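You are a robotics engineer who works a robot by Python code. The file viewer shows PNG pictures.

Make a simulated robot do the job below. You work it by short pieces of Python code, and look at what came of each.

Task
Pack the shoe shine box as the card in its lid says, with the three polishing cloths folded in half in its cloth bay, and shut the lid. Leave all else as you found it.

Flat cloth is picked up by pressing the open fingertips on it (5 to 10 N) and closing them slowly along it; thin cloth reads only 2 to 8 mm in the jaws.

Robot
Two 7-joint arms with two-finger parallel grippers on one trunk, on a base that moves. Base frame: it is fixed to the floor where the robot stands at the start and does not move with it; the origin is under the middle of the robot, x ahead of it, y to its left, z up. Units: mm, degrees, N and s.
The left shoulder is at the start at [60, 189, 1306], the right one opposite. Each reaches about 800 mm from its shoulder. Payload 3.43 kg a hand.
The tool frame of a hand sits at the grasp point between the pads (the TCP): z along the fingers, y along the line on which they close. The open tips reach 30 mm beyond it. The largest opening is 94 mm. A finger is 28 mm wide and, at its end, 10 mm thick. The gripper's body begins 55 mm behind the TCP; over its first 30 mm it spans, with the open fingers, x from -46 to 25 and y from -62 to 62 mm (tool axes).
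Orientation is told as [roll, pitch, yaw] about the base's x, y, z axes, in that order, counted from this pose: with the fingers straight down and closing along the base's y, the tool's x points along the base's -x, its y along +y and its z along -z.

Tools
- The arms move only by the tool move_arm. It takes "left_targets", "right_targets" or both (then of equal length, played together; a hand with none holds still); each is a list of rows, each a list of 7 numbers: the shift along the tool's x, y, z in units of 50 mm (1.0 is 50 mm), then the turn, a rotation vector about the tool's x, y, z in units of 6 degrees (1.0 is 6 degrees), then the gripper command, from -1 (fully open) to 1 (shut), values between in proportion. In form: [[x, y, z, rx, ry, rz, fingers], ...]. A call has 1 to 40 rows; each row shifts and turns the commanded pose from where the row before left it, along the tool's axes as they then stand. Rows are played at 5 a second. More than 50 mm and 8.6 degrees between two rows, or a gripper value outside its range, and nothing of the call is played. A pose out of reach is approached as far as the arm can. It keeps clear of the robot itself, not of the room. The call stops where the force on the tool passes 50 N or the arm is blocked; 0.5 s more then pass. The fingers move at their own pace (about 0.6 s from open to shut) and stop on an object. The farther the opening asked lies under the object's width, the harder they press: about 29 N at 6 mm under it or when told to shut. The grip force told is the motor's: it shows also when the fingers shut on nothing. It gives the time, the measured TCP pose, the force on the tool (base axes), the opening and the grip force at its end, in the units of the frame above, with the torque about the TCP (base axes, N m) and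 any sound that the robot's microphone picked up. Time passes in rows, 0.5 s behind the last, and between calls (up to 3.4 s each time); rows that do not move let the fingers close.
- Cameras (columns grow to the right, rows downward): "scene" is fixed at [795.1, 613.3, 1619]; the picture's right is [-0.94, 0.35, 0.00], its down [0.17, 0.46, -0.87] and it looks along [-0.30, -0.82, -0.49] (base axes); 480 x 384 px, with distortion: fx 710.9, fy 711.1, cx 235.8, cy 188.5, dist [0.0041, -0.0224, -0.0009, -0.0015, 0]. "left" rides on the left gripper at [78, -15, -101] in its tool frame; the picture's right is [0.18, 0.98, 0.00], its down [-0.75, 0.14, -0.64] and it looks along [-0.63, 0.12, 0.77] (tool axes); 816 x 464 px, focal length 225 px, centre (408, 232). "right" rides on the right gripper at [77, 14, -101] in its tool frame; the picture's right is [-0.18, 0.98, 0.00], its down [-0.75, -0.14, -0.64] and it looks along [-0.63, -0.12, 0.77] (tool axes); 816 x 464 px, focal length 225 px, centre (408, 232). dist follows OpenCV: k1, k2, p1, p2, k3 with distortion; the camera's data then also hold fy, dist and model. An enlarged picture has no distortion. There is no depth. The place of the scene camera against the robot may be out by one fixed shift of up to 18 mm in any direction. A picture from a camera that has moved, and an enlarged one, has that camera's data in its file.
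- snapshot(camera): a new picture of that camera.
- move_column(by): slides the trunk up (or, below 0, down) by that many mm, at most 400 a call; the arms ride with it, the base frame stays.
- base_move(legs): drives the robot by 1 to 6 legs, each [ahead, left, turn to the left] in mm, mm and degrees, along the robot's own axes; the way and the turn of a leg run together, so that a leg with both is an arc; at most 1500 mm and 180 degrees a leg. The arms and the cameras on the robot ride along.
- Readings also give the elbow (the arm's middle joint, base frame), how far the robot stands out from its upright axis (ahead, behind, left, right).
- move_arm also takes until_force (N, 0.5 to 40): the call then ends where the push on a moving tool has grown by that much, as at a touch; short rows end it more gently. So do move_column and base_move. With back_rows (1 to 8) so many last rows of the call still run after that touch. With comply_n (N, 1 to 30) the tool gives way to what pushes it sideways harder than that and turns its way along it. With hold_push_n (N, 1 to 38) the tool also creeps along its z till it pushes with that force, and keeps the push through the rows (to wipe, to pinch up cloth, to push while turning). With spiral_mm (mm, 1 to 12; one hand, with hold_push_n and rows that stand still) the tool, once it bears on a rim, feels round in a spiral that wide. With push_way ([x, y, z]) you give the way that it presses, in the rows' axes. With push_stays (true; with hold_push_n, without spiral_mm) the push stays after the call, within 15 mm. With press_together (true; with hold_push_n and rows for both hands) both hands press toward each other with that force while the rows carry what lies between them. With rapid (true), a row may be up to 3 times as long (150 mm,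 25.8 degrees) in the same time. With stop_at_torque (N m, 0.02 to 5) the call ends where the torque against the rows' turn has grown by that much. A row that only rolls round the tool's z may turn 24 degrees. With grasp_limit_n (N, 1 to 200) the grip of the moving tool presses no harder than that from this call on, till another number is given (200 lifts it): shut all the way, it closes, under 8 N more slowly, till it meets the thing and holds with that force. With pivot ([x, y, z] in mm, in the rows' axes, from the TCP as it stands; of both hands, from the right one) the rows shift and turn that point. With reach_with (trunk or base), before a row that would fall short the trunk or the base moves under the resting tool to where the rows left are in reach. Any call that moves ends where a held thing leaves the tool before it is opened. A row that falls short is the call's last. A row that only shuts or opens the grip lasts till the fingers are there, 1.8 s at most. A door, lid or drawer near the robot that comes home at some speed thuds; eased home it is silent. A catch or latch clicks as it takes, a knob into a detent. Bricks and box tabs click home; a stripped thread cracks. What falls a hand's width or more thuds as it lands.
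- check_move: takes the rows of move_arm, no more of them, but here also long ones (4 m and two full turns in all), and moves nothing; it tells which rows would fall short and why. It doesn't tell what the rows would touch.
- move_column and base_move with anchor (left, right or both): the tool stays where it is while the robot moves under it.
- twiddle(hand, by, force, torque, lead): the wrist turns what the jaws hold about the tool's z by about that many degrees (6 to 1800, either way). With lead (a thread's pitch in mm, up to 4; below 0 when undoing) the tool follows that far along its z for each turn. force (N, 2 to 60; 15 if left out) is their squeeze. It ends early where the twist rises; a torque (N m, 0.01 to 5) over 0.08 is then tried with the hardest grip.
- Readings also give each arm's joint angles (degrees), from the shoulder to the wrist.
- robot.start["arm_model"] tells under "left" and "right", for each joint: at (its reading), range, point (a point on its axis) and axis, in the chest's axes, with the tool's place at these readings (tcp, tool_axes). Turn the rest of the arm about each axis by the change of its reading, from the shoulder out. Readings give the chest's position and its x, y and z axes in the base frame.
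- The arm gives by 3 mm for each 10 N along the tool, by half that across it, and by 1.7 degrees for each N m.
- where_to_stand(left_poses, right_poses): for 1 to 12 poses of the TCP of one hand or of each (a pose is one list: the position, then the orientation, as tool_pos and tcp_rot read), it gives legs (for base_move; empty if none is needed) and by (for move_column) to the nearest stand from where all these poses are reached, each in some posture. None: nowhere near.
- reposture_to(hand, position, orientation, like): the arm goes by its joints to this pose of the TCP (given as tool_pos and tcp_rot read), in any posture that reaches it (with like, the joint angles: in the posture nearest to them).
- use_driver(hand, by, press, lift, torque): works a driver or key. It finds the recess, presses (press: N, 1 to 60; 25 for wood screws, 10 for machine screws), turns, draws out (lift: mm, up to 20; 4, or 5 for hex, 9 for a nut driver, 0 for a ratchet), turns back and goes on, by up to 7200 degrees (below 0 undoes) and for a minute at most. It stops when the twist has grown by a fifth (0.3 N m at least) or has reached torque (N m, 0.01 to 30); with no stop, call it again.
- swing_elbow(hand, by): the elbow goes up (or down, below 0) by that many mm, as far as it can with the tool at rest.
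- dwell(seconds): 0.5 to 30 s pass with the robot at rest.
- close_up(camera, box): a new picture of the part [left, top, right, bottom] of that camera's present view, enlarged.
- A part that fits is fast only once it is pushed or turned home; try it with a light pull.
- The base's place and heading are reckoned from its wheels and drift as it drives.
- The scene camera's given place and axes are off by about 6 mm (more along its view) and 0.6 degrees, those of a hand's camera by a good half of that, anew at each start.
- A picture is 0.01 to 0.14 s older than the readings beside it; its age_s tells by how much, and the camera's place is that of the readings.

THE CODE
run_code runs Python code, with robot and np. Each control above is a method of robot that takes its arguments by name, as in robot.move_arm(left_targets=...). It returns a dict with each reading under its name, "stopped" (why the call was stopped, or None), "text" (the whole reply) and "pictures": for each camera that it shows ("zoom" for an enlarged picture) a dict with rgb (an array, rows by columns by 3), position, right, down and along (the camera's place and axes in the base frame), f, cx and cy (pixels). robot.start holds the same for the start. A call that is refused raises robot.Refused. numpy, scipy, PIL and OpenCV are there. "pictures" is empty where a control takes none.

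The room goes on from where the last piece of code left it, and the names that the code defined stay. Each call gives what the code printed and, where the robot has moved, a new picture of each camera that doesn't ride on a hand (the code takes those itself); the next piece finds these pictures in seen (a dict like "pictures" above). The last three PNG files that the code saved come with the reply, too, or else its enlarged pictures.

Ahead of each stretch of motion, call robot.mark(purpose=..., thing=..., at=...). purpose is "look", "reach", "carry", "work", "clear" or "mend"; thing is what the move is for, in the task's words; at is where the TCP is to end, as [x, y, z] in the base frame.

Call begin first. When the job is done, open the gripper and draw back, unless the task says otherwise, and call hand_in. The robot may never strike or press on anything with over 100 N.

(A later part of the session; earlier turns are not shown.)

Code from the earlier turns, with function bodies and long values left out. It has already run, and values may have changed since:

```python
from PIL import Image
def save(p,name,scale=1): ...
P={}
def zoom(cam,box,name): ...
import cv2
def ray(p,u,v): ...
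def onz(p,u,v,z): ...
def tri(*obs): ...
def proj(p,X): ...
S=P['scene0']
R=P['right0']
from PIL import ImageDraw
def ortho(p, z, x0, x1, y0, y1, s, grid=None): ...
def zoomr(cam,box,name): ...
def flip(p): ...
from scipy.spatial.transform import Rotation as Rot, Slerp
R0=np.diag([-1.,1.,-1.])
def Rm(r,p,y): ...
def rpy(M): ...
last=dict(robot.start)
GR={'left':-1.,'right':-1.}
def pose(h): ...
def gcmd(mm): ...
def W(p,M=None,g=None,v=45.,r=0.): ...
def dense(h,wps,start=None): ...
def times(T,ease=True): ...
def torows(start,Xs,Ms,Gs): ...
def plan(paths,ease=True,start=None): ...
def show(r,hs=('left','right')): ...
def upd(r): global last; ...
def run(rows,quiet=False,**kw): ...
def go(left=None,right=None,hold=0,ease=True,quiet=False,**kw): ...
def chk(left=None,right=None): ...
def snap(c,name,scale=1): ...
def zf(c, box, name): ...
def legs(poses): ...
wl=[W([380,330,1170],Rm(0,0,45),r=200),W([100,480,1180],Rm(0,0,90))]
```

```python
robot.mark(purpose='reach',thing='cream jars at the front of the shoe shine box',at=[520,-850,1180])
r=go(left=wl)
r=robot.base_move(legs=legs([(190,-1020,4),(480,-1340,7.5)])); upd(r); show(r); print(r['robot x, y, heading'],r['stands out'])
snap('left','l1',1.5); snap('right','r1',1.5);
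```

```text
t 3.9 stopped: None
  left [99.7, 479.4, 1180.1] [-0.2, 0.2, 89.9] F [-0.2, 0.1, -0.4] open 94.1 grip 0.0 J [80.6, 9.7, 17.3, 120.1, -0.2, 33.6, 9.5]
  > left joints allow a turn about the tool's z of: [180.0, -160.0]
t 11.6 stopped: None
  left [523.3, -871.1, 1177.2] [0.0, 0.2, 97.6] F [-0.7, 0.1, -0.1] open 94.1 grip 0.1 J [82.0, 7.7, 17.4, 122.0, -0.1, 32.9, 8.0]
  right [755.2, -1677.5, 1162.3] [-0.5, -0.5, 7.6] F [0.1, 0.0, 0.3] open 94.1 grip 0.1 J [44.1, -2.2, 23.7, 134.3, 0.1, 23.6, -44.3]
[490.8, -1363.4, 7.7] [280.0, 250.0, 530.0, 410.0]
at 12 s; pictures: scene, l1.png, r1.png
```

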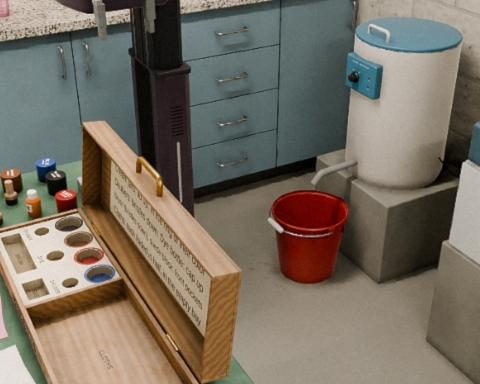

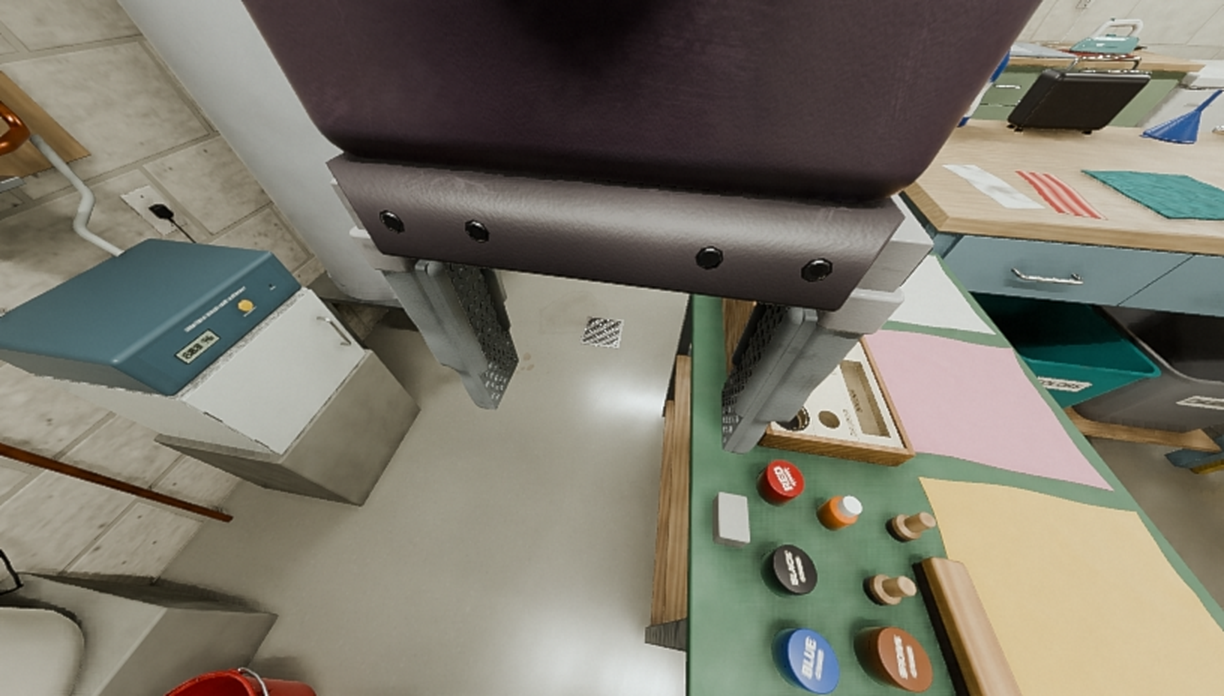

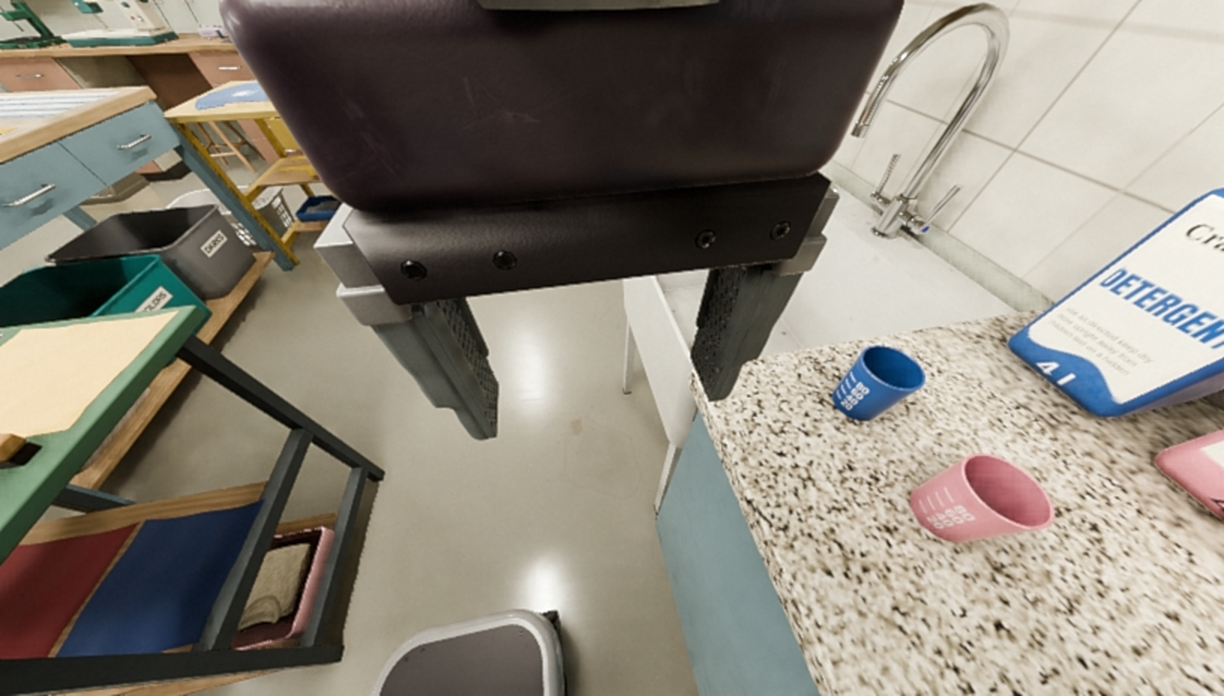

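```python
zf('left',[450,280,780,464],'l1a'); 
ortho(P['r1'],0.,300.,2800.,-2200.,500.,3.,250).save('a.png')
ortho(P['l1'],835.,480.,1200.,-1000.,0.,1.,100).save('b.png')
q=P['r1']
print('cart leg',onz(q,380/1.5,478/1.5,0.),onz(q,340/1.5,658/1.5,0.),'corner',onz(q,194/1.5,305/1.5,835.),'sink legs',onz(q,626/1.5,392/1.5,0.),onz(q,657/1.5,515/1.5,0.))
print(P['l1']['position'])
```

```text
cart leg [1155.8 -858.     0. ] [ 664.8 -939.5    0. ] corner [1174.5 -935.   835. ] sink legs [ 1486.2 -1791.4    -0. ] [  981.7 -1858.2     0. ]
[ 547.3 -945.5 1278.9]
at 12 s; pictures: l1a.png, a.png, b.png
```

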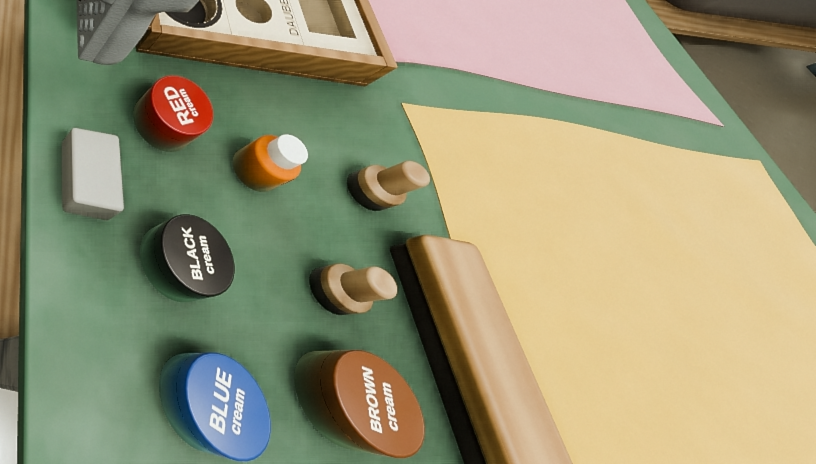

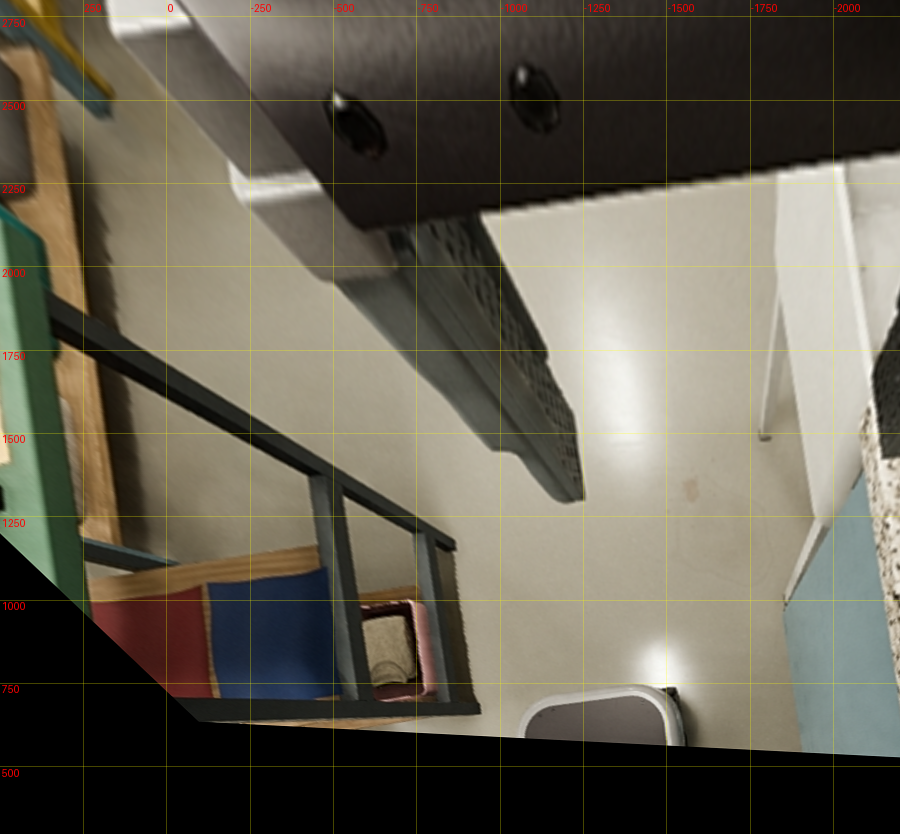

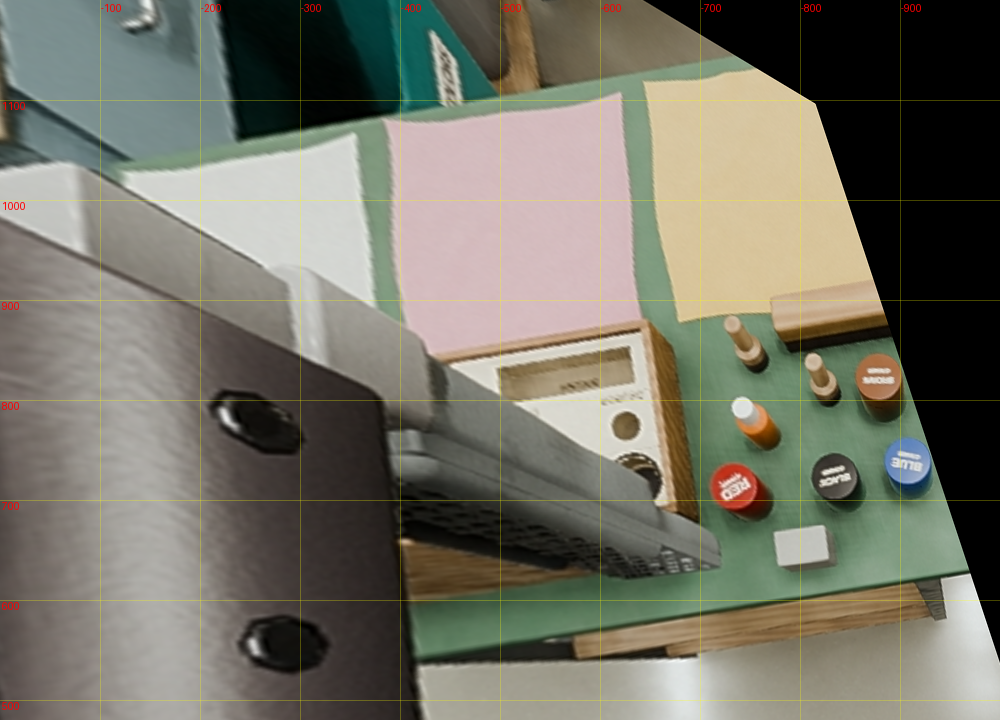

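```python
TH=9.0
def uv2xy(u,v,th=None):
    t=np.radians(TH if th is None else th); return np.array([u*np.cos(t)-v*np.sin(t),u*np.sin(t)+v*np.cos(t)])
lg=legs([(*uv2xy(1000,-1440),9.),(*uv2xy(1330,-1110),99.),(*uv2xy(1272,-860),99.)]); print(lg)
robot.mark(purpose='reach',thing='cream jars at the front of the shoe shine box',at=[*uv2xy(792,-760).round().tolist(),1180])
r=robot.base_move(legs=lg); upd(r); show(r); print(r['robot x, y, heading'],r['stands out'],r['chest position'])
snap('left','l2',1.5); snap('right','r2',1.);
```

```text
[[728.7, -8.3, 1.3], [518.4, 0.0, 90.0], [250.0, 58.0, 0.0]]
t 21.4 stopped: None
  left [941.4, -602.8, 1177.8] [0.1, 0.1, -172.0] F [-0.1, -0.2, -0.2] open 94.1 grip 0.0 J [82.0, 7.7, 17.4, 122.0, -0.1, 32.9, 8.1]
  right [1745.6, -364.6, 1161.2] [-0.4, -0.4, 98.1] F [0.0, 0.3, 0.2] open 94.1 grip 0.0 J [44.1, -2.2, 23.7, 134.3, 0.1, 23.6, -44.3]
  > cut short: leg 2
[1433.9, -636.5, 98.2] [280.0, 260.0, 530.0, 410.0] [1432.2, -635.5, 1305.4]
at 21 s; pictures: scene, l2.png, r2.png
```

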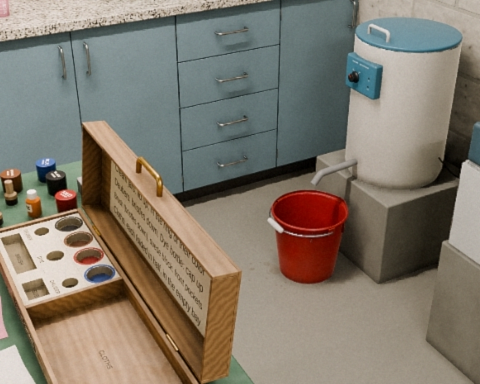

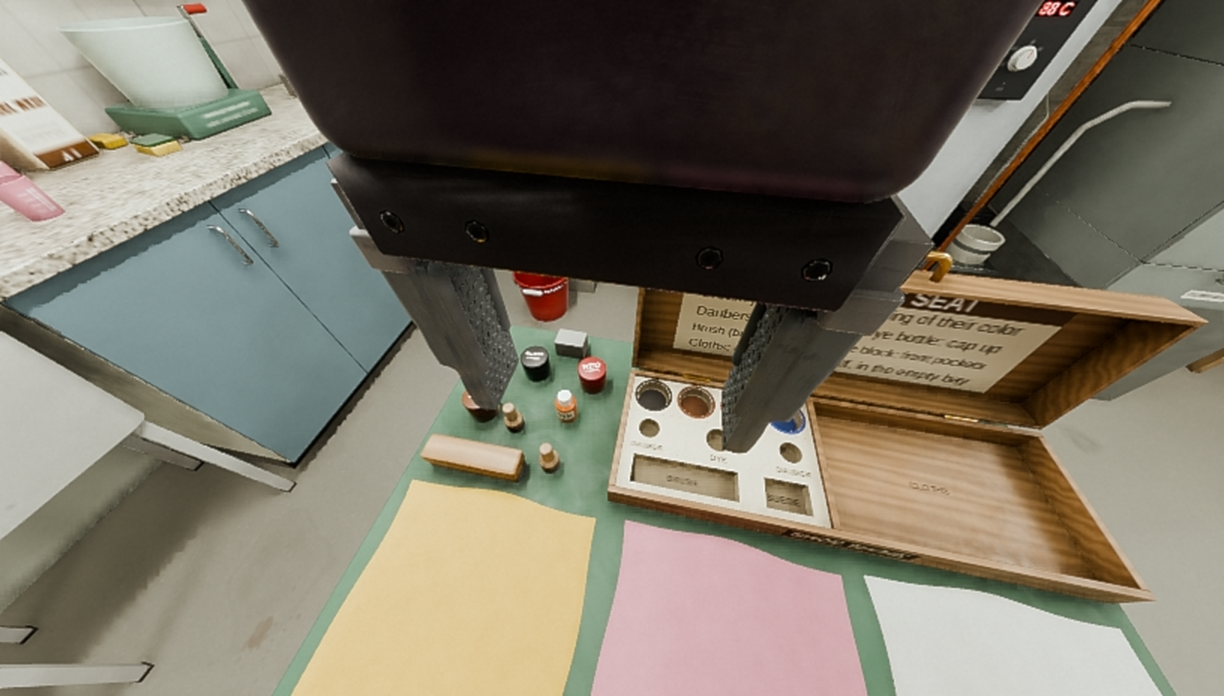

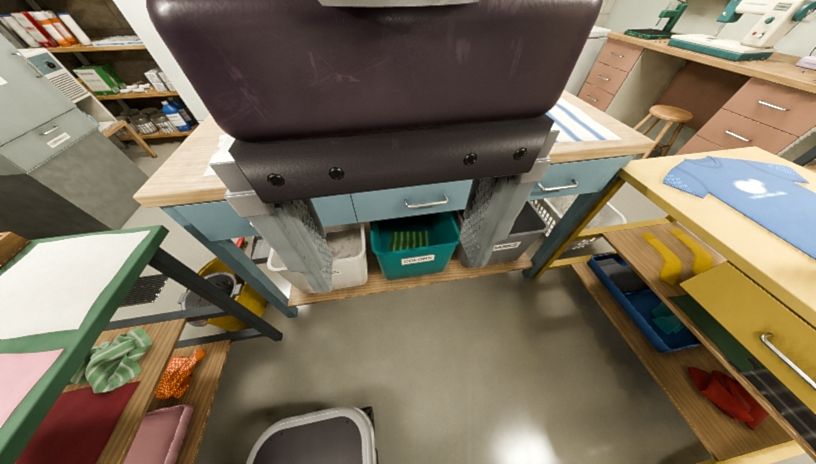

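```python
print(r['text'])
zf('left',[420,160,800,300],'l2card')
zf('left',[260,200,600,393],'l2a')
def orthoT(p,z,u0,u1,v0,v1,s,grid=None):
    # table frame as the robot faces it: image up = -u, image right = +v
    us=np.arange(u0,u1,s); vs=np.arange(v0,v1,s)
    U,V=np.meshgrid(us,vs,indexing='ij'); X,Y=uv2xy(U,V)
    D=np.stack([X,Y,np.full_like(X,z,dtype=float)],-1)-np.array(p['position'])
    zz=D@np.array(p['along']); a=(D@np.array(p['right']))/zz; b=(D@np.array(p['down']))/zz
    u=p['cx']+p['f']*a; v=p['cy']+p.get('fy',p['f'])*b; u[zz<=0]=-10
    im=Image.fromarray(cv2.remap(p['rgb'],u.astype(np.float32),v.astype(np.float32),cv2.INTER_CUBIC))
    if grid:
        d=ImageDraw.Draw(im,'RGBA')
        for x in np.arange(np.ceil(u0/grid)*grid,u1,grid):
            r=(x-u0)/s; d.line([(0,r),(im.width,r)],fill=(0,255,255,80)); d.text((2,r),str(int(x)),fill=(255,0,0,255))
        for y in np.arange(np.ceil(v0/grid)*grid,v1,grid):
            c=(y-v0)/s; d.line([(c,0),(c,im.height)],fill=(0,255,255,80)); d.text((c+1,2),str(int(y)),fill=(255,0,0,255))
    return im
def xy2uv(X):
    t=np.radians(TH); return np.array([X[0]*np.cos(t)+X[1]*np.sin(t),-X[0]*np.sin(t)+X[1]*np.cos(t),*X[2:]])
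orthoT(P['l2'],825.,450.,1100.,-1150.,-150.,0.9,100).save('b.png')
q=P['r2']
print('front leg',xy2uv(onz(q,279,339,0.)),'top corner',xy2uv(onz(q,166,226,825.)),'bench leg',xy2uv(onz(q,295,317,0.)),xy2uv(onz(q,530,280,0.)))
```

```text
time: 21.4
left_tool_pos: [941.4, -602.8, 1177.8]
left_tcp_rot: [0.1, 0.1, -172.0]
left_force: [-0.1, -0.2, -0.2]
left_ft_torque: [0.03, -0.02, 0.01]
left_opening: 94.1
left_gripper_force: 0.0
left_joint angles: [82.0, 7.7, 17.4, 122.0, -0.1, 32.9, 8.1]
left_elbow: [1118.0, -603.9, 1591.9]
right_tool_pos: [1745.6, -364.6, 1161.2]
right_tcp_rot: [-0.4, -0.4, 98.1]
right_force: [0.0, 0.3, 0.2]
right_ft_torque: [-0.02, 0.0, 0.0]
right_opening: 94.1
right_gripper_force: 0.0
right_joint angles: [44.1, -2.2, 23.7, 134.3, 0.1, 23.6, -44.3]
right_elbow: [1662.2, -482.9, 1599.0]
trunk travel left (down, up): [-878.0, 112.0]
robot x, y, heading: [1433.9, -636.5, 98.2]
stands out: [280.0, 260.0, 530.0, 410.0]
chest position: [1432.2, -635.5, 1305.4]
chest axes: [[-0.1396, 0.9902, -0.0012], [-0.9902, -0.1396, -0.0006], [-0.0008, 0.0011, 1.0]]
cut short: leg 2
front leg [1070.  -256.4    0. ] top corner [1121.7 -212.   825. ] bench leg [1138.3 -154.2    0. ] [2544.2 -203.2    0. ]
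at 21 s; pictures: l2card.png, l2a.png, b.png
```

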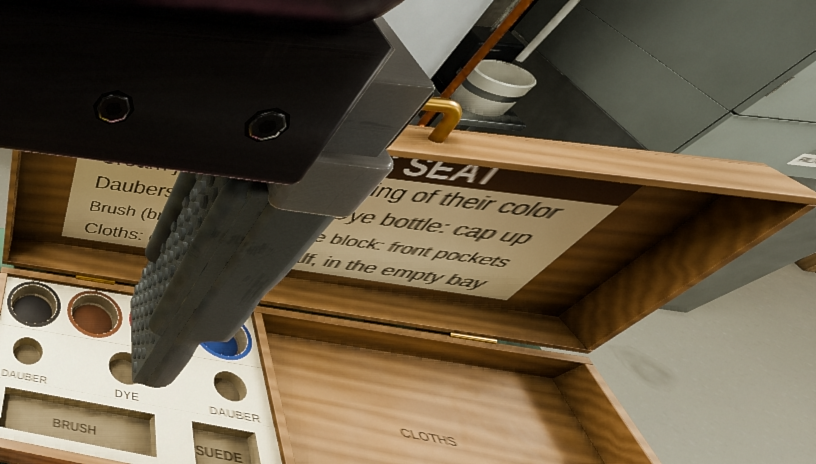

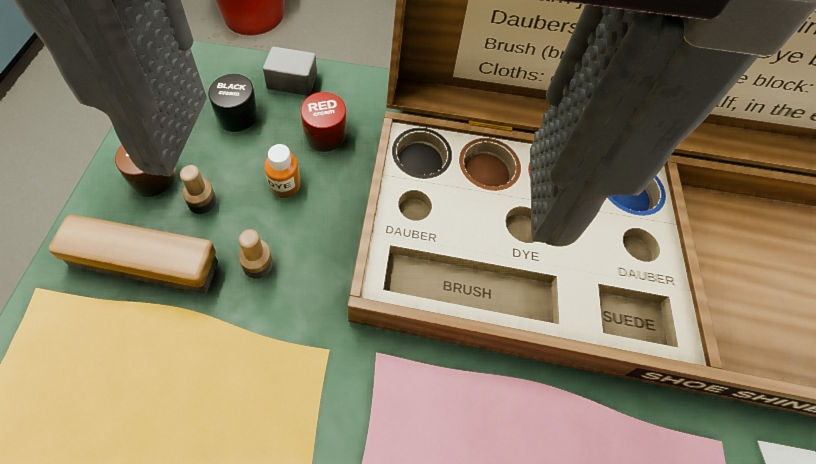

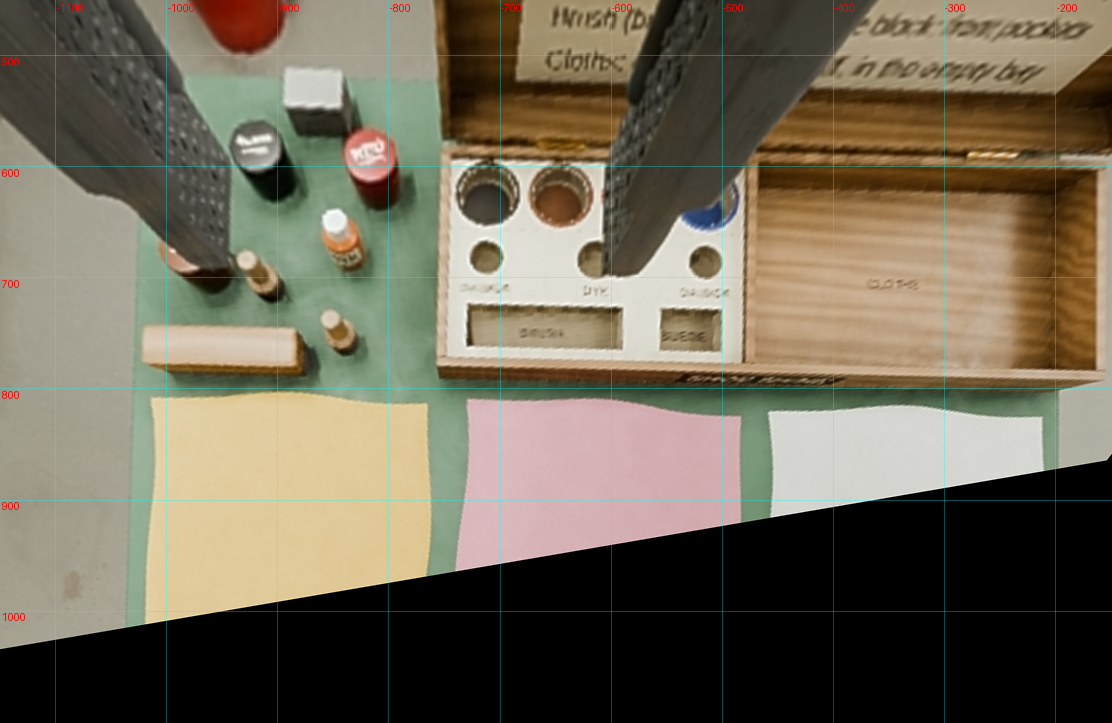

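```python
zf('left',[620,330,816,441],'l2b')
zf('right',[0,200,200,400],'r2b')
d=np.abs(seen['scene']['rgb'].astype(int)-S['rgb'].astype(int)).sum(2)
print('scene change in box area',d[200:384,0:230].mean())
g0=cv2.cvtColor(S['rgb'],cv2.COLOR_RGB2GRAY)[150:384,0:230].astype(np.float32); g1=cv2.cvtColor(seen['scene']['rgb'],cv2.COLOR_RGB2GRAY)[150:384,0:230].astype(np.float32)
print(cv2.phaseCorrelate(g0,g1))
```

```text
scene change in box area 18.474432892249528
((-0.04808022636905207, -0.0029955525566691676), 0.984504654871093)
at 21 s; pictures: l2b.png, r2b.png
```

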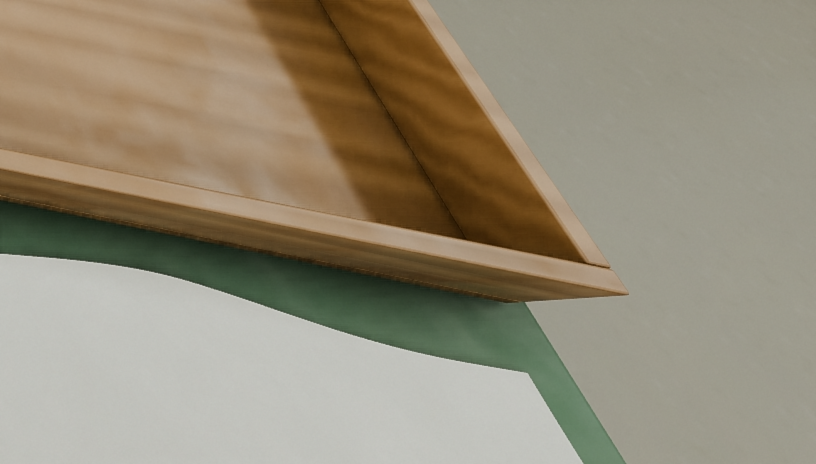

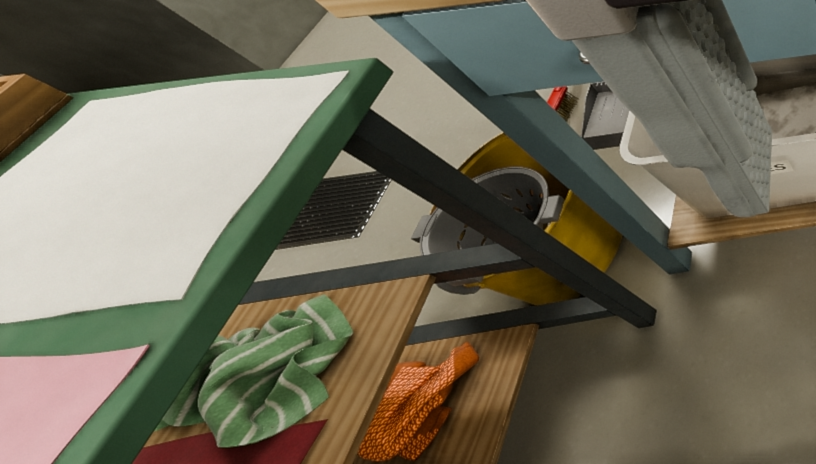

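```python
def triT(*o):
    X,e=tri(*o); return xy2uv(X),e
def onT(p,u,v,z): return xy2uv(onz(p,u,v,z))
a,b=P['l2b'],P['r2b']
print('cloth corner',triT((a,528,373),(b,90,100)))
print('box top corner',triT((a,628,294),(b,24,74)))
print('box bottom corner',triT((a,515,302),(b,73,97)))
print(xy2uv(a['position']),xy2uv(b['position']))
for z in (805.,815.,825.): print(z,[onT(b,u,v,z) for u,v in [(376,59),(349,72),(90,100),(182,300),(149,345),(56,462)]],onT(b,654,324,0.))
```

```text
cloth corner (array([ 821.9, -196.7,  811.3]), [0.1, 0.1])
box top corner (array([ 797.7, -186.8,  849. ]), [0.3, 0.3])
box bottom corner (array([ 798. , -185.9,  810.6]), [1.0, 1.0])
[ 912.6 -728.5 1279.2] [1650.7 -712.3 1260.8]
805.0 [array([1083.4, -182.2,  805. ]), array([1063.2, -198.5,  805. ]), array([ 810.3, -189.4,  805. ]), array([1058.7, -451.9,  805. ]), array([1058. , -486.5,  805. ]), array([1051.7, -560.8,  805. ])] [1081.7 -259.4    0. ]
815.0 [array([1095.8, -193.8,  815. ]), array([1076.1, -209.8,  815. ]), array([ 828.7, -200.9,  815. ]), array([1071.7, -457.6,  815. ]), array([1071. , -491.4,  815. ]), array([1064.9, -564.1,  815. ])] [1081.7 -259.4    0. ]
825.0 [array([1108.3, -205.4,  825. ]), array([1089. , -221.1,  825. ]), array([ 847.2, -212.3,  825. ]), array([1084.6, -463.3,  825. ]), array([1084. , -496.4,  825. ]), array([1078. , -567.5,  825. ])] [1081.7 -259.4    0. ]
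at 21 s; pictures: none, as the robot has not moved
```

```python
zf('left',[400,235,570,360],'l2ins')
zf('left',[270,210,420,330],'l2obj')
orthoT(P['l2ins'],848.,590.,820.,-780.,-470.,0.3,20).save('b.png')
```

```text
at 21 s; pictures: l2ins.png, l2obj.png, b.png
```

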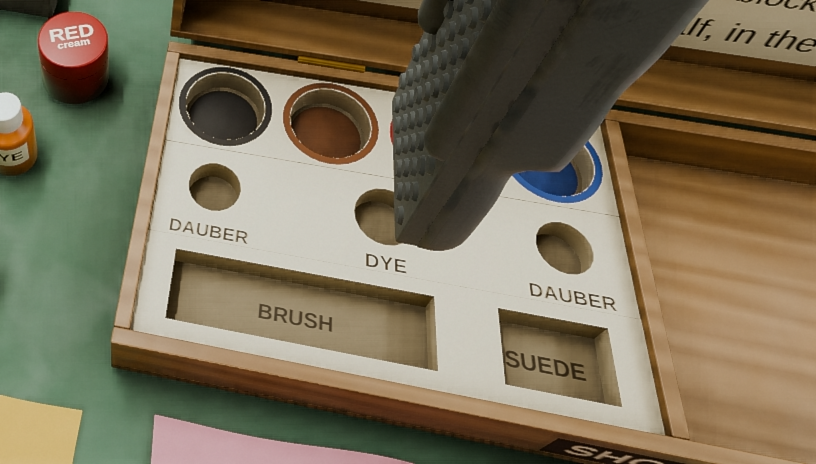

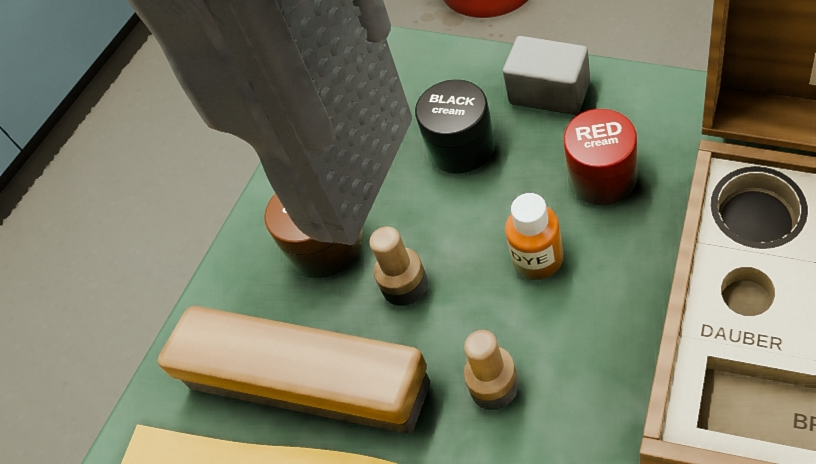

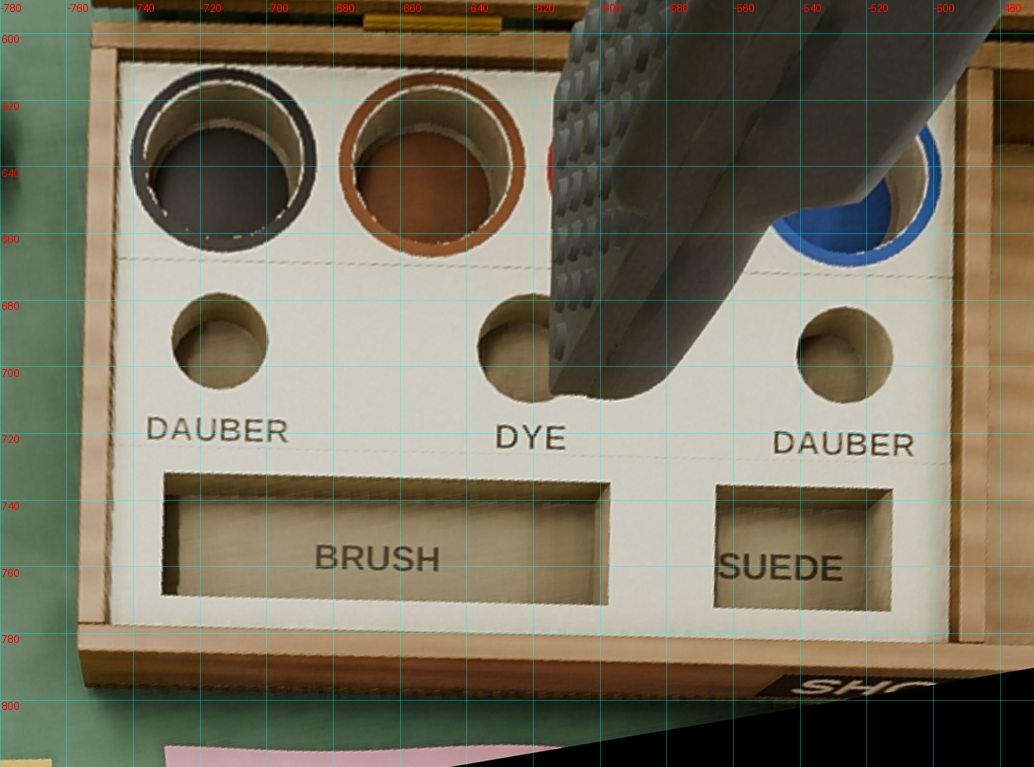

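```python
from scipy.optimize import least_squares
from scipy.ndimage import map_coordinates, gaussian_filter
TH=7.8
def T2B(Q):
    Q=np.asarray(Q,float); X,Y=uv2xy(Q[...,0],Q[...,1]); return np.stack([X,Y,Q[...,2]],-1)
def projT(p,Q):
    D=T2B(Q)-np.array(p['position']); z=D@np.array(p['along'])
    return np.stack([p['cx']+p['f']*(D@np.array(p['right']))/z,p['cy']+p['f']*(D@np.array(p['down']))/z],-1)
def circ(u,v,z,r,a): a=np.radians(a); return np.stack([u+r*np.cos(a),v+r*np.sin(a),np.full_like(a,z)],-1)
def edgepts(p,px,nrm,w,sig=1.0):
    im=gaussian_filter(p['rgb'].astype(float),(sig,sig,0)); t=np.arange(-w,w+.01,0.25); out=[];st=[]
    for c,n in zip(px,nrm):
        q=c+t[:,None]*n
        if q[:,0].min()<0 or q[:,1].min()<0 or q[:,0].max()>im.shape[1]-1 or q[:,1].max()>im.shape[0]-1: out.append(c); st.append(0); continue
        val=np.stack([map_coordinates(im[...,k],[q[:,1],q[:,0]],order=1) for k in range(3)],1)
        g=np.linalg.norm(np.gradient(val,axis=0),axis=1); g=gaussian_filter(g,2); i=g.argmax()
        out.append(q[i]); st.append(g[i] if 0<i<len(t)-1 else 0)
    return np.array(out),np.array(st)
def circ_edges(p,u,v,z,r,arcs=((0,360),),w=4):
    a=np.concatenate([np.arange(a0,a1,5.) for a0,a1 in arcs])
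    px=projT(p,circ(u,v,z,r,a)); tg=projT(p,circ(u,v,z,r,a+1))-px; n=np.stack([tg[:,1],-tg[:,0]],1); n/=np.linalg.norm(n,axis=1)[:,None]
    e,s=edgepts(p,px,n,w); return e[s>0.25*np.median(s)+1e-6]
def backT(p,e,z): return np.array([onT(p,x,y,z)[:2] for x,y in e])
def fitcirc(p,u,v,z,r,arcs=((0,360),),ws=(6,3,2),fixr=False):
    for w in ws:
        e=circ_edges(p,u,v,z,r,arcs,w); Q=backT(p,e,z)
        f=least_squares(lambda x:np.hypot(Q[:,0]-x[0],Q[:,1]-x[1])-(r if fixr else x[2]),[u,v,r],loss='cauchy',f_scale=0.3)
        u,v=f.x[:2]; r=r if fixr else f.x[2]
    return np.array([u,v,z,r]),float(np.median(np.abs(f.fun))),e
def overlay(p,curves,name,pts=None,scale=1):
    im=Image.fromarray(p['rgb']).resize((int(p['rgb'].shape[1]*scale),int(p['rgb'].shape[0]*scale)),Image.LANCZOS); d=ImageDraw.Draw(im)
    for c in curves:
        q=(projT(p,np.array(c,float))+.5)*scale-.5; d.line([tuple(x) for x in q],fill=(0,255,255),width=1)
    if pts is not None:
        for x,y in pts: d.point(((x+.5)*scale-.5,(y+.5)*scale-.5),fill=(255,0,255))
    im.save(name)
A360=np.arange(0,361,5.)
p=P['l2ins']; cur=[]
for nm,(x,y),r_,arcs in [('black',(225,106),27.5,((0,360),)),('brown',(331,124),27.5,((0,360),)),('blue',(556,163),27.5,((-50,100),)),('d1',(215,187),14.3,((0,360),)),('d2',(564,248),14.3,((0,360),)),('dye',(386,217),16.5,((190,360),))]:
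    c=onT(p,x,y,848.); f,e,_=fitcirc(p,c[0],c[1],848.,r_,arcs,ws=(4,3,2)); print(nm,f,round(e,2)); cur.append(circ(*f,A360))
print('brush',[onT(p,x,y,848.) for x,y in [(176,249),(434,295),(438,371),(166,318)]])
print('suede',[onT(p,x,y,848.) for x,y in [(499,308),(608,328),(622,407),(506,385)]])
overlay(p,cur,'a.png',scale=1.5)
p=P['l2obj']; cur=[]
for nm,(x,y),r_,z in [('red',(601,138),21,856.),('black',(452,106),21,856.)]:
    c=onT(p,x,y,z); f,e,_=fitcirc(p,c[0],c[1],z,r_); print(nm,f,round(e,2)); cur+=[circ(*f,A360),circ(f[0],f[1],811.,f[3],A360)]
overlay(p,cur,'b.png',scale=1.5)
```

```text
black [ 652.6 -699.5  848.    27.8] 0.08
brown [ 652.7 -636.9  848.    27.8] 0.1
blue [ 656.9 -507.2  848.    27.2] 0.19
d1 [ 707.  -699.5  848.    14.4] 0.04
d2 [ 707.3 -512.   848.    14.4] 0.07
dye [ 707.1 -605.7  848.    16.3] 0.05
brush [array([ 747.1, -715.2,  848. ]), array([ 746.4, -581.2,  848. ]), array([ 783.9, -581.1,  848. ]), array([ 783.8, -714.9,  848. ])]
suede [array([ 747., -549.,  848.]), array([ 747. , -496.3,  848. ]), array([ 784. , -496.3,  848. ]), array([ 784.3, -549.3,  848. ])]
red [ 626.8 -799.1  856.    21.6] 0.16
black [ 620.9 -896.3  856.    21.5] 0.16
at 21 s; pictures: a.png, b.png
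```

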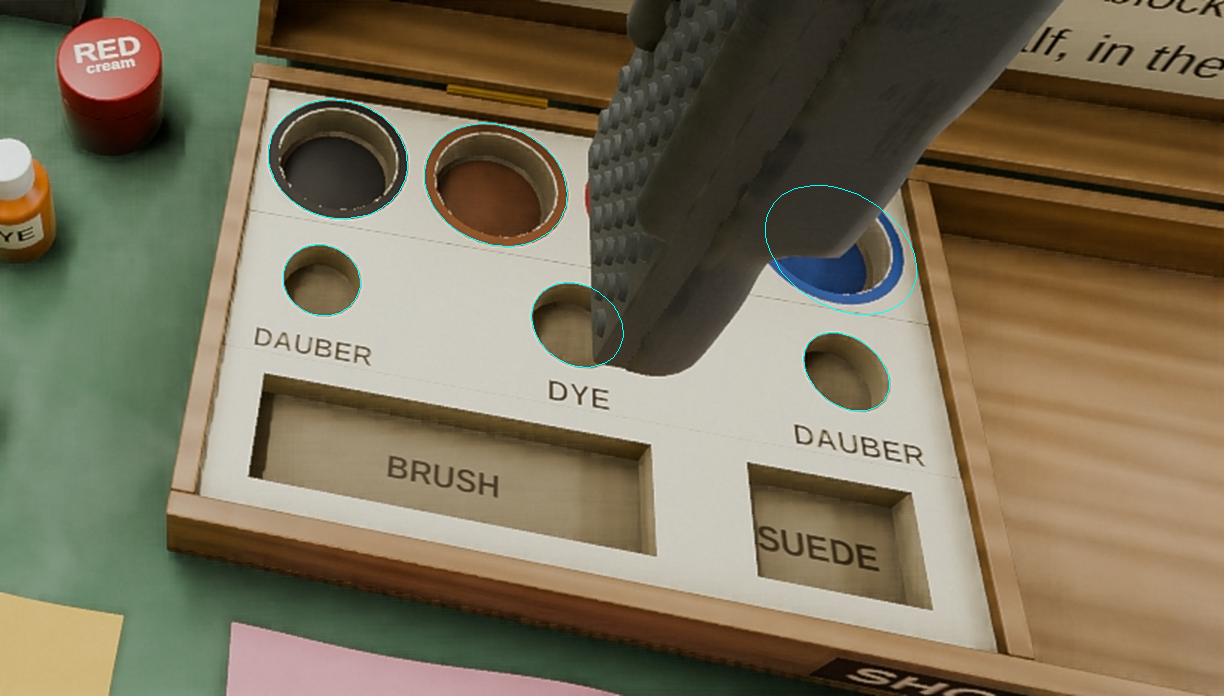

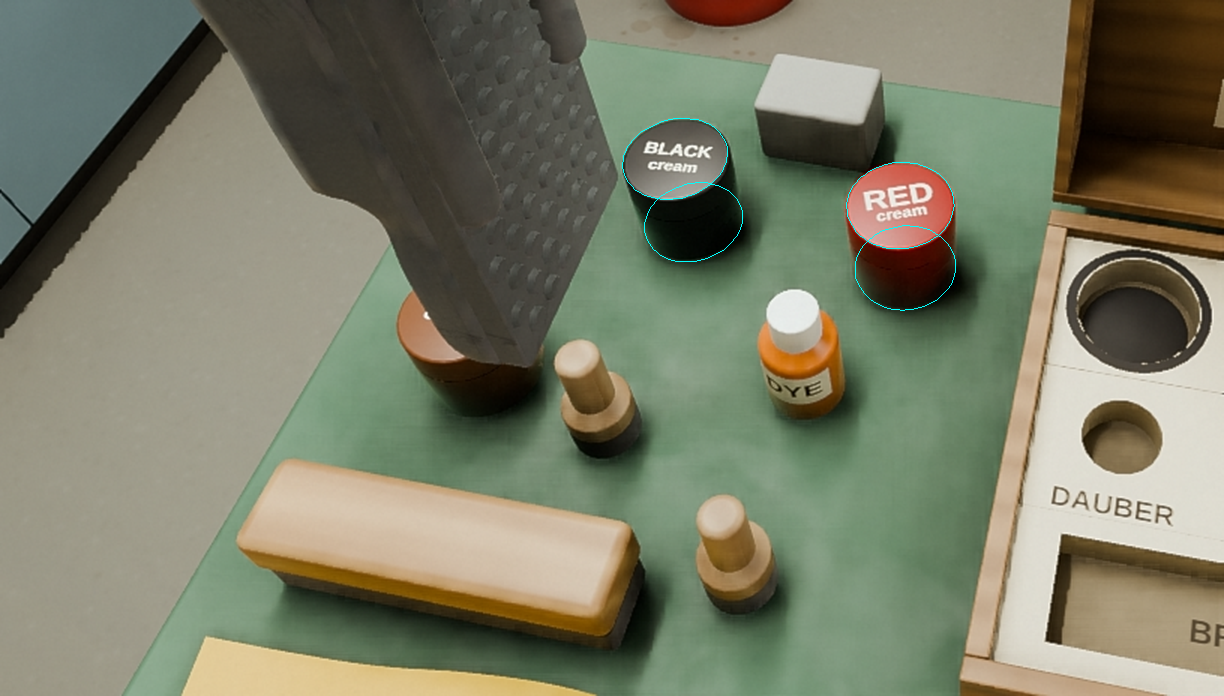

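```python
p=P['l1a']; F1={}
for nm,(x,y) in [('red',(184,105)),('black',(198,255)),('blue',(229,405)),('brown',(379,403))]:
    c=onT(p,x,y,855.); f,e,_=fitcirc(p,c[0],c[1],855.,21.5); F1[nm]=f; print(nm,f,round(e,2))
p=P['l2obj']; F2={}
for nm,(x,y) in [('red',(601,138)),('black',(452,106))]:
    c=onT(p,x,y,855.); f,e,_=fitcirc(p,c[0],c[1],855.,21.5); F2[nm]=f
a=F1['black'][:2]-F1['red'][:2]; b=F2['black'][:2]-F2['red'][:2]; ang=np.arctan2(b[1],b[0])-np.arctan2(a[1],a[0]); print(np.degrees(ang),np.linalg.norm(a),np.linalg.norm(b))
Rr=np.array([[np.cos(ang),-np.sin(ang)],[np.sin(ang),np.cos(ang)]])
m12=lambda q:Rr@(np.array(q[:2])-F1['red'][:2])+F2['red'][:2]
for k in F1: print(k,m12(F1[k]))
def reg(p1,x1,p2,x2):
    best=None
    for z in np.arange(815,900,0.5):
        a=m12(onT(p1,*x1,z)); b=onT(p2,*x2,z)[:2]; d=np.linalg.norm(a-b)
        if best is None or d<best[0]: best=(round(d,1),z,(a+b)/2)
    return best
print('dye top',reg(P['l1a'],(291,150),P['l2obj'],(529,208)))
print('dauber near box',reg(P['l1a'],(417,174),P['l2obj'],(481,343)))
print('dauber 2',reg(P['l1a'],(383,284),P['l2obj'],(385,238)))
for c1,c2 in [((72,128),(589,46)),((120,136),(577,84)),((123,210),(503,74)),((71,202),(516,37))]: print('suede',reg(P['l1a'],c1,P['l2obj'],c2))
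def onv(p,x,y,v):
    o,d=ray(p,x,y); o=xy2uv(o); d=xy2uv(d); return o+d*(v-o[1])/d[1]
print('box corner',onT(P['l2b'],628,294,849.),onT(P['l2card'],592,362,849.),onT(P['l2ins'],112,337,849.),onT(P['l2ins'],170,43,849.))
print('lid',onv(P['l2card'],591,349,-171),onv(P['l2card'],815,203,-171),onv(P['l2card'],765,165,-171))
AM=robot.start['arm_model']
def fk(h,q):
    m=AM[h]; Rt=np.eye(3); t=np.zeros(3); pts=[]
    for i in range(7):
        pt=np.array(m['point'][i]); ax=np.array(m['axis'][i]); pts.append(Rt@pt+t)
        Ri=Rot.from_rotvec(ax/np.linalg.norm(ax)*np.radians(q[i]-m['at'][i])).as_matrix()
        t=t+Rt@(pt-Ri@pt); Rt=Rt@Ri
    return Rt@np.array(m['tcp'])+t,Rt@np.array(m['tool_axes']).T,pts
def chest(): return np.array(last['chest position']),np.array(last['chest axes']).T
cp,cA=chest(); X,M,_=fk('left',last['left_joint angles']); print(cp+cA@X,rpy(cA@M),last['left_tool_pos'])
def ik(h,X,M,ch=None,q0=None,marg=2):
    cp,cA=chest() if ch is None else ch
    rg=np.array(AM[h]['range']); q0=np.array(last[h+'_joint angles'] if q0 is None else q0); q0=np.clip(q0,rg[:,0]+marg+.1,rg[:,1]-marg-.1)
    def f(q):
        x,m,_=fk(h,q); return np.r_[cp+cA@x-X,200*Rot.from_matrix((cA@m).T@M).as_rotvec(),0.003*(q-q0)]
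    s=least_squares(f,q0,bounds=(rg[:,0]+marg,rg[:,1]-marg)); return s.x,float(np.linalg.norm(s.fun[:6]))
def MT(yaw=0.,tilt=0.,roll=0.):
    # yaw 0: camera toward the robot's side (+u), fingers close along v; tilt>0: fingers point away from the camera's side
    return Rm(0,0,TH+180+yaw)@Rot.from_euler('y',-tilt,degrees=True).as_matrix()@Rot.from_euler('x',roll,degrees=True).as_matrix()
print(xy2uv(MT(0,10)[:,2]))
for dz in (0,-60,-120):
  for tilt in (0,10,15):
    print(dz,tilt,[round(ik('left',T2B(q),MT(0,tilt),ch=(cp+[0,0,dz],cA))[1],1) for q in [(627,-799,872),(621,-896,872),(630,-970,872),(565,-850,855),(652,-512,880),(652,-512,940),(630,-970,940)]])
```

```text
red [ 598.9 -831.5  855.    21.9] 0.03
black [ 595.6 -928.1  855.    21.9] 0.17
blue [ 600.6 -999.3  855.    21.8] 0.1
brown [ 684.  -982.8  855.    22. ] 0.07
-1.5569608298359974 96.67999887296318 97.5838099835278
red [ 626.1 -799.3]
black [ 620.2 -895.8]
blue [ 623.3 -967.2]
brown [ 707.1 -953. ]
dye top (np.float64(1.0), np.float64(867.0), array([ 690.1, -824.8]))
dauber near box (np.float64(2.0), np.float64(866.5), array([ 769.8, -827.2]))
dauber 2 (np.float64(1.6), np.float64(866.5), array([ 722.8, -896.3]))
suede (np.float64(0.5), np.float64(845.0), array([ 546.7, -826.1]))
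suede (np.float64(1.2), np.float64(845.5), array([ 581.3, -826.2]))
suede (np.float64(1.1), np.float64(843.0), array([ 579.6, -875.9]))
suede (np.float64(2.3), np.float64(842.5), array([ 545. , -876.8]))
box corner [ 801.3 -169.5  849. ] [ 619.4 -171.3  849. ] [ 798.3 -739.8  849. ] [ 614.2 -738.9  849. ]
lid [ 608.5 -171.   854.5] [ 584.3 -171.  1031. ] [ 543.2 -171.  1030.4]
[ 929.6 -596.4 1172.3] [   0.5    0.5 -172. ] [941.4, -602.8, 1177.8]
[-0.2 -0.  -1. ]
0 0 [0.0, 0.0, 0.5, 22.2, 0.0, 0.0, 0.0]
0 10 [0.0, 0.0, 0.0, 0.0, 0.0, 0.0, 0.0]
0 15 [0.0, 0.0, 0.0, 0.0, 0.0, 0.0, 0.0]
-60 0 [0.0, 0.0, 0.0, 11.4, 0.0, 0.0, 0.0]
-60 10 [0.0, 0.0, 0.0, 0.0, 0.0, 0.0, 0.0]
-60 15 [0.0, 0.0, 0.0, 0.0, 0.0, 0.0, 0.0]
-120 0 [0.0, 0.0, 0.0, 8.6, 0.0, 0.0, 1.3]
-120 10 [0.0, 0.0, 0.0, 0.0, 0.0, 0.0, 0.0]
-120 15 [0.0, 0.0, 0.0, 0.0, 0.0, 0.0, 0.0]
at 21 s; pictures: none, as the robot has not moved
```

```python
def poseT(h):
    X,M=pose(h); return xy2uv(X),M
def WT(q,M=None,g=None,v=45.,r=0.): return W(T2B(q),M,g,v,r)
def mark(purpose,thing,q): robot.mark(purpose=purpose,thing=thing,at=[round(float(a),1) for a in T2B(q)])
MJ=MT(0,10)
wl=[WT([640,-799,1000],MJ,gcmd(66),r=60),WT([630,-799,925],MJ,gcmd(62),v=30)]
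chk(left=wl)
mark('reach','red cream jar',[630,-799,870])
r=go(left=wl); print(poseT('left')[0])
snap('left','l3',1.5);
```

```text
10 rows: every row is in reach
t 23.9 stopped: None
  left [733.2, -707.1, 925.0] [0.1, -9.9, -172.1] F [0.2, -0.1, -0.6] open 62.9 grip 0.1 J [93.7, 69.5, 15.1, 64.5, 1.6, 21.0, -5.3]
  > left joints allow a turn about the tool's z of: [160.0, -170.0]
[ 630.5 -800.1  925. ]
at 24 s; pictures: scene, l3.png
```

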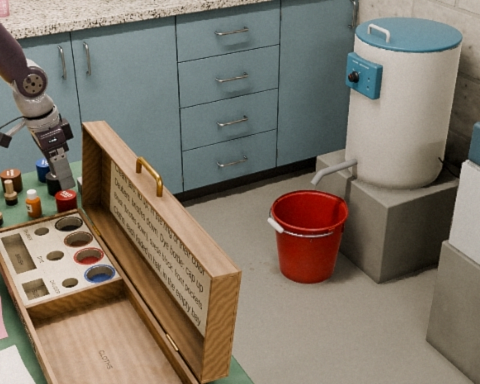

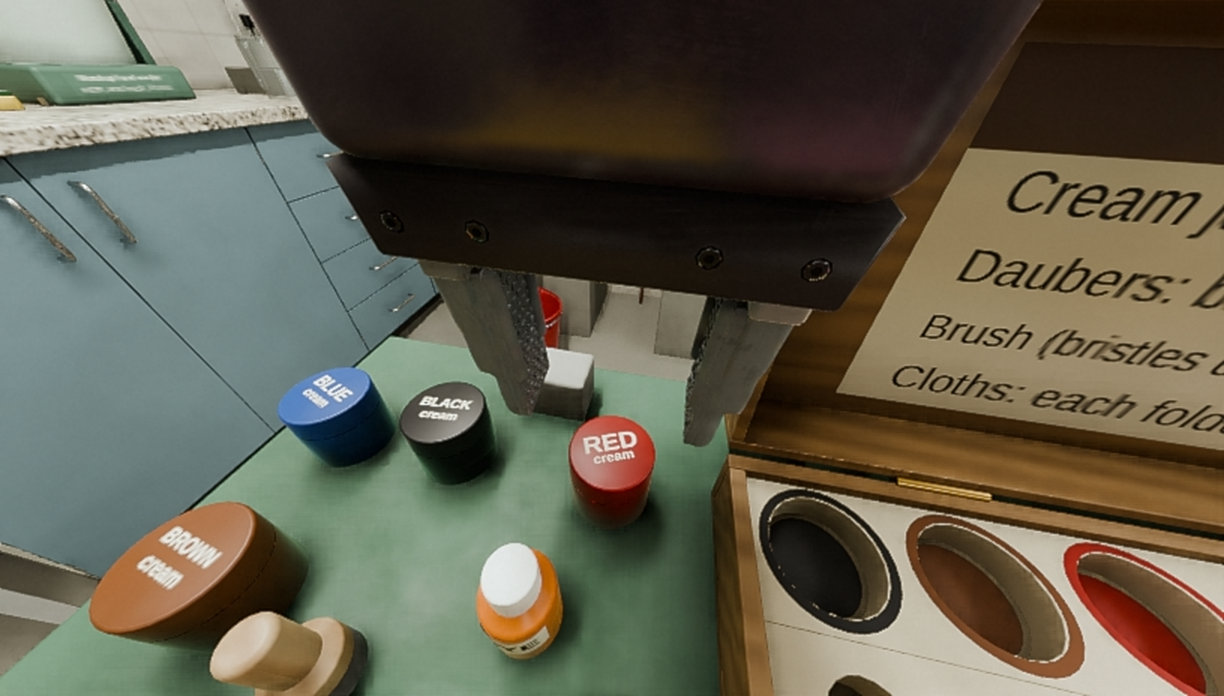

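```python
zf('left',[330,220,500,370],'l3red'); zf('left',[40,220,360,464],'l3left'); zf('left',[480,280,816,464],'l3ins')
def fit2(ps,u,v,z,r,arcs=((0,360),)):
    E=[]
    for p in ps:
        f,e,ed=fitcirc(p,u,v,z,r,arcs,ws=(12,6,3,2)); E.append(ed)
    def res(x): 
        return np.concatenate([np.hypot(*(backT(p,e,x[2])-x[:2]).T)-x[3] for p,e in zip(ps,E)])
    s=least_squares(res,[u,v,z,r],loss='cauchy',f_scale=0.3); return s.x,round(float(np.median(np.abs(s.fun))),2)
p=P['l3red']; c=onT(P['l3'],612/1.5,452/1.5,855.); print('red',c,fitcirc(p,c[0],c[1],855.,21.5)[:2])
for nm,(x,y) in [('black',(443,412)),('blue',(324,396)),('brown',(172,570))]:
    c=onT(P['l3'],x/1.5,y/1.5,855.); print(nm,c,fitcirc(P['l3left'],c[0],c[1],855.,21.5)[:2])
for nm,(x,y) in [('blackring',(826,556)),('brownring',(990,590))]:
    c=onT(P['l3'],x/1.5,y/1.5,848.); print(nm,c,fitcirc(P['l3ins'],c[0],c[1],848.,27.8)[:2])
print(xy2uv(P['l3']['position']))
```

```text
red [ 625.4 -797.4  855. ] (array([ 623.3, -797.9,  855. ,   22.2]), 0.09191596213857878)
black [ 619.7 -897.1  855. ] (array([ 617.2, -898.9,  855. ,   22.2]), 0.1303240178587366)
blue [ 623.3 -971.2  855. ] (array([ 620.9, -973.1,  855. ,   22.7]), 0.12577173722610624)
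brown [ 711.4 -956.   855. ] (array([ 711.3, -956.9,  855. ,   21. ]), 0.23954543657839977)
blackring [ 652.7 -696.2  848. ] (array([ 653.3, -695.9,  848. ,   27.6]), 0.12367280726556018)
brownring [ 652.8 -631.8  848. ] (array([ 653.6, -631.3,  848. ,   27.8]), 0.12551019313261058)
[ 723.8 -784.6 1011.5]
at 24 s; pictures: l3red.png, l3left.png, l3ins.png
```

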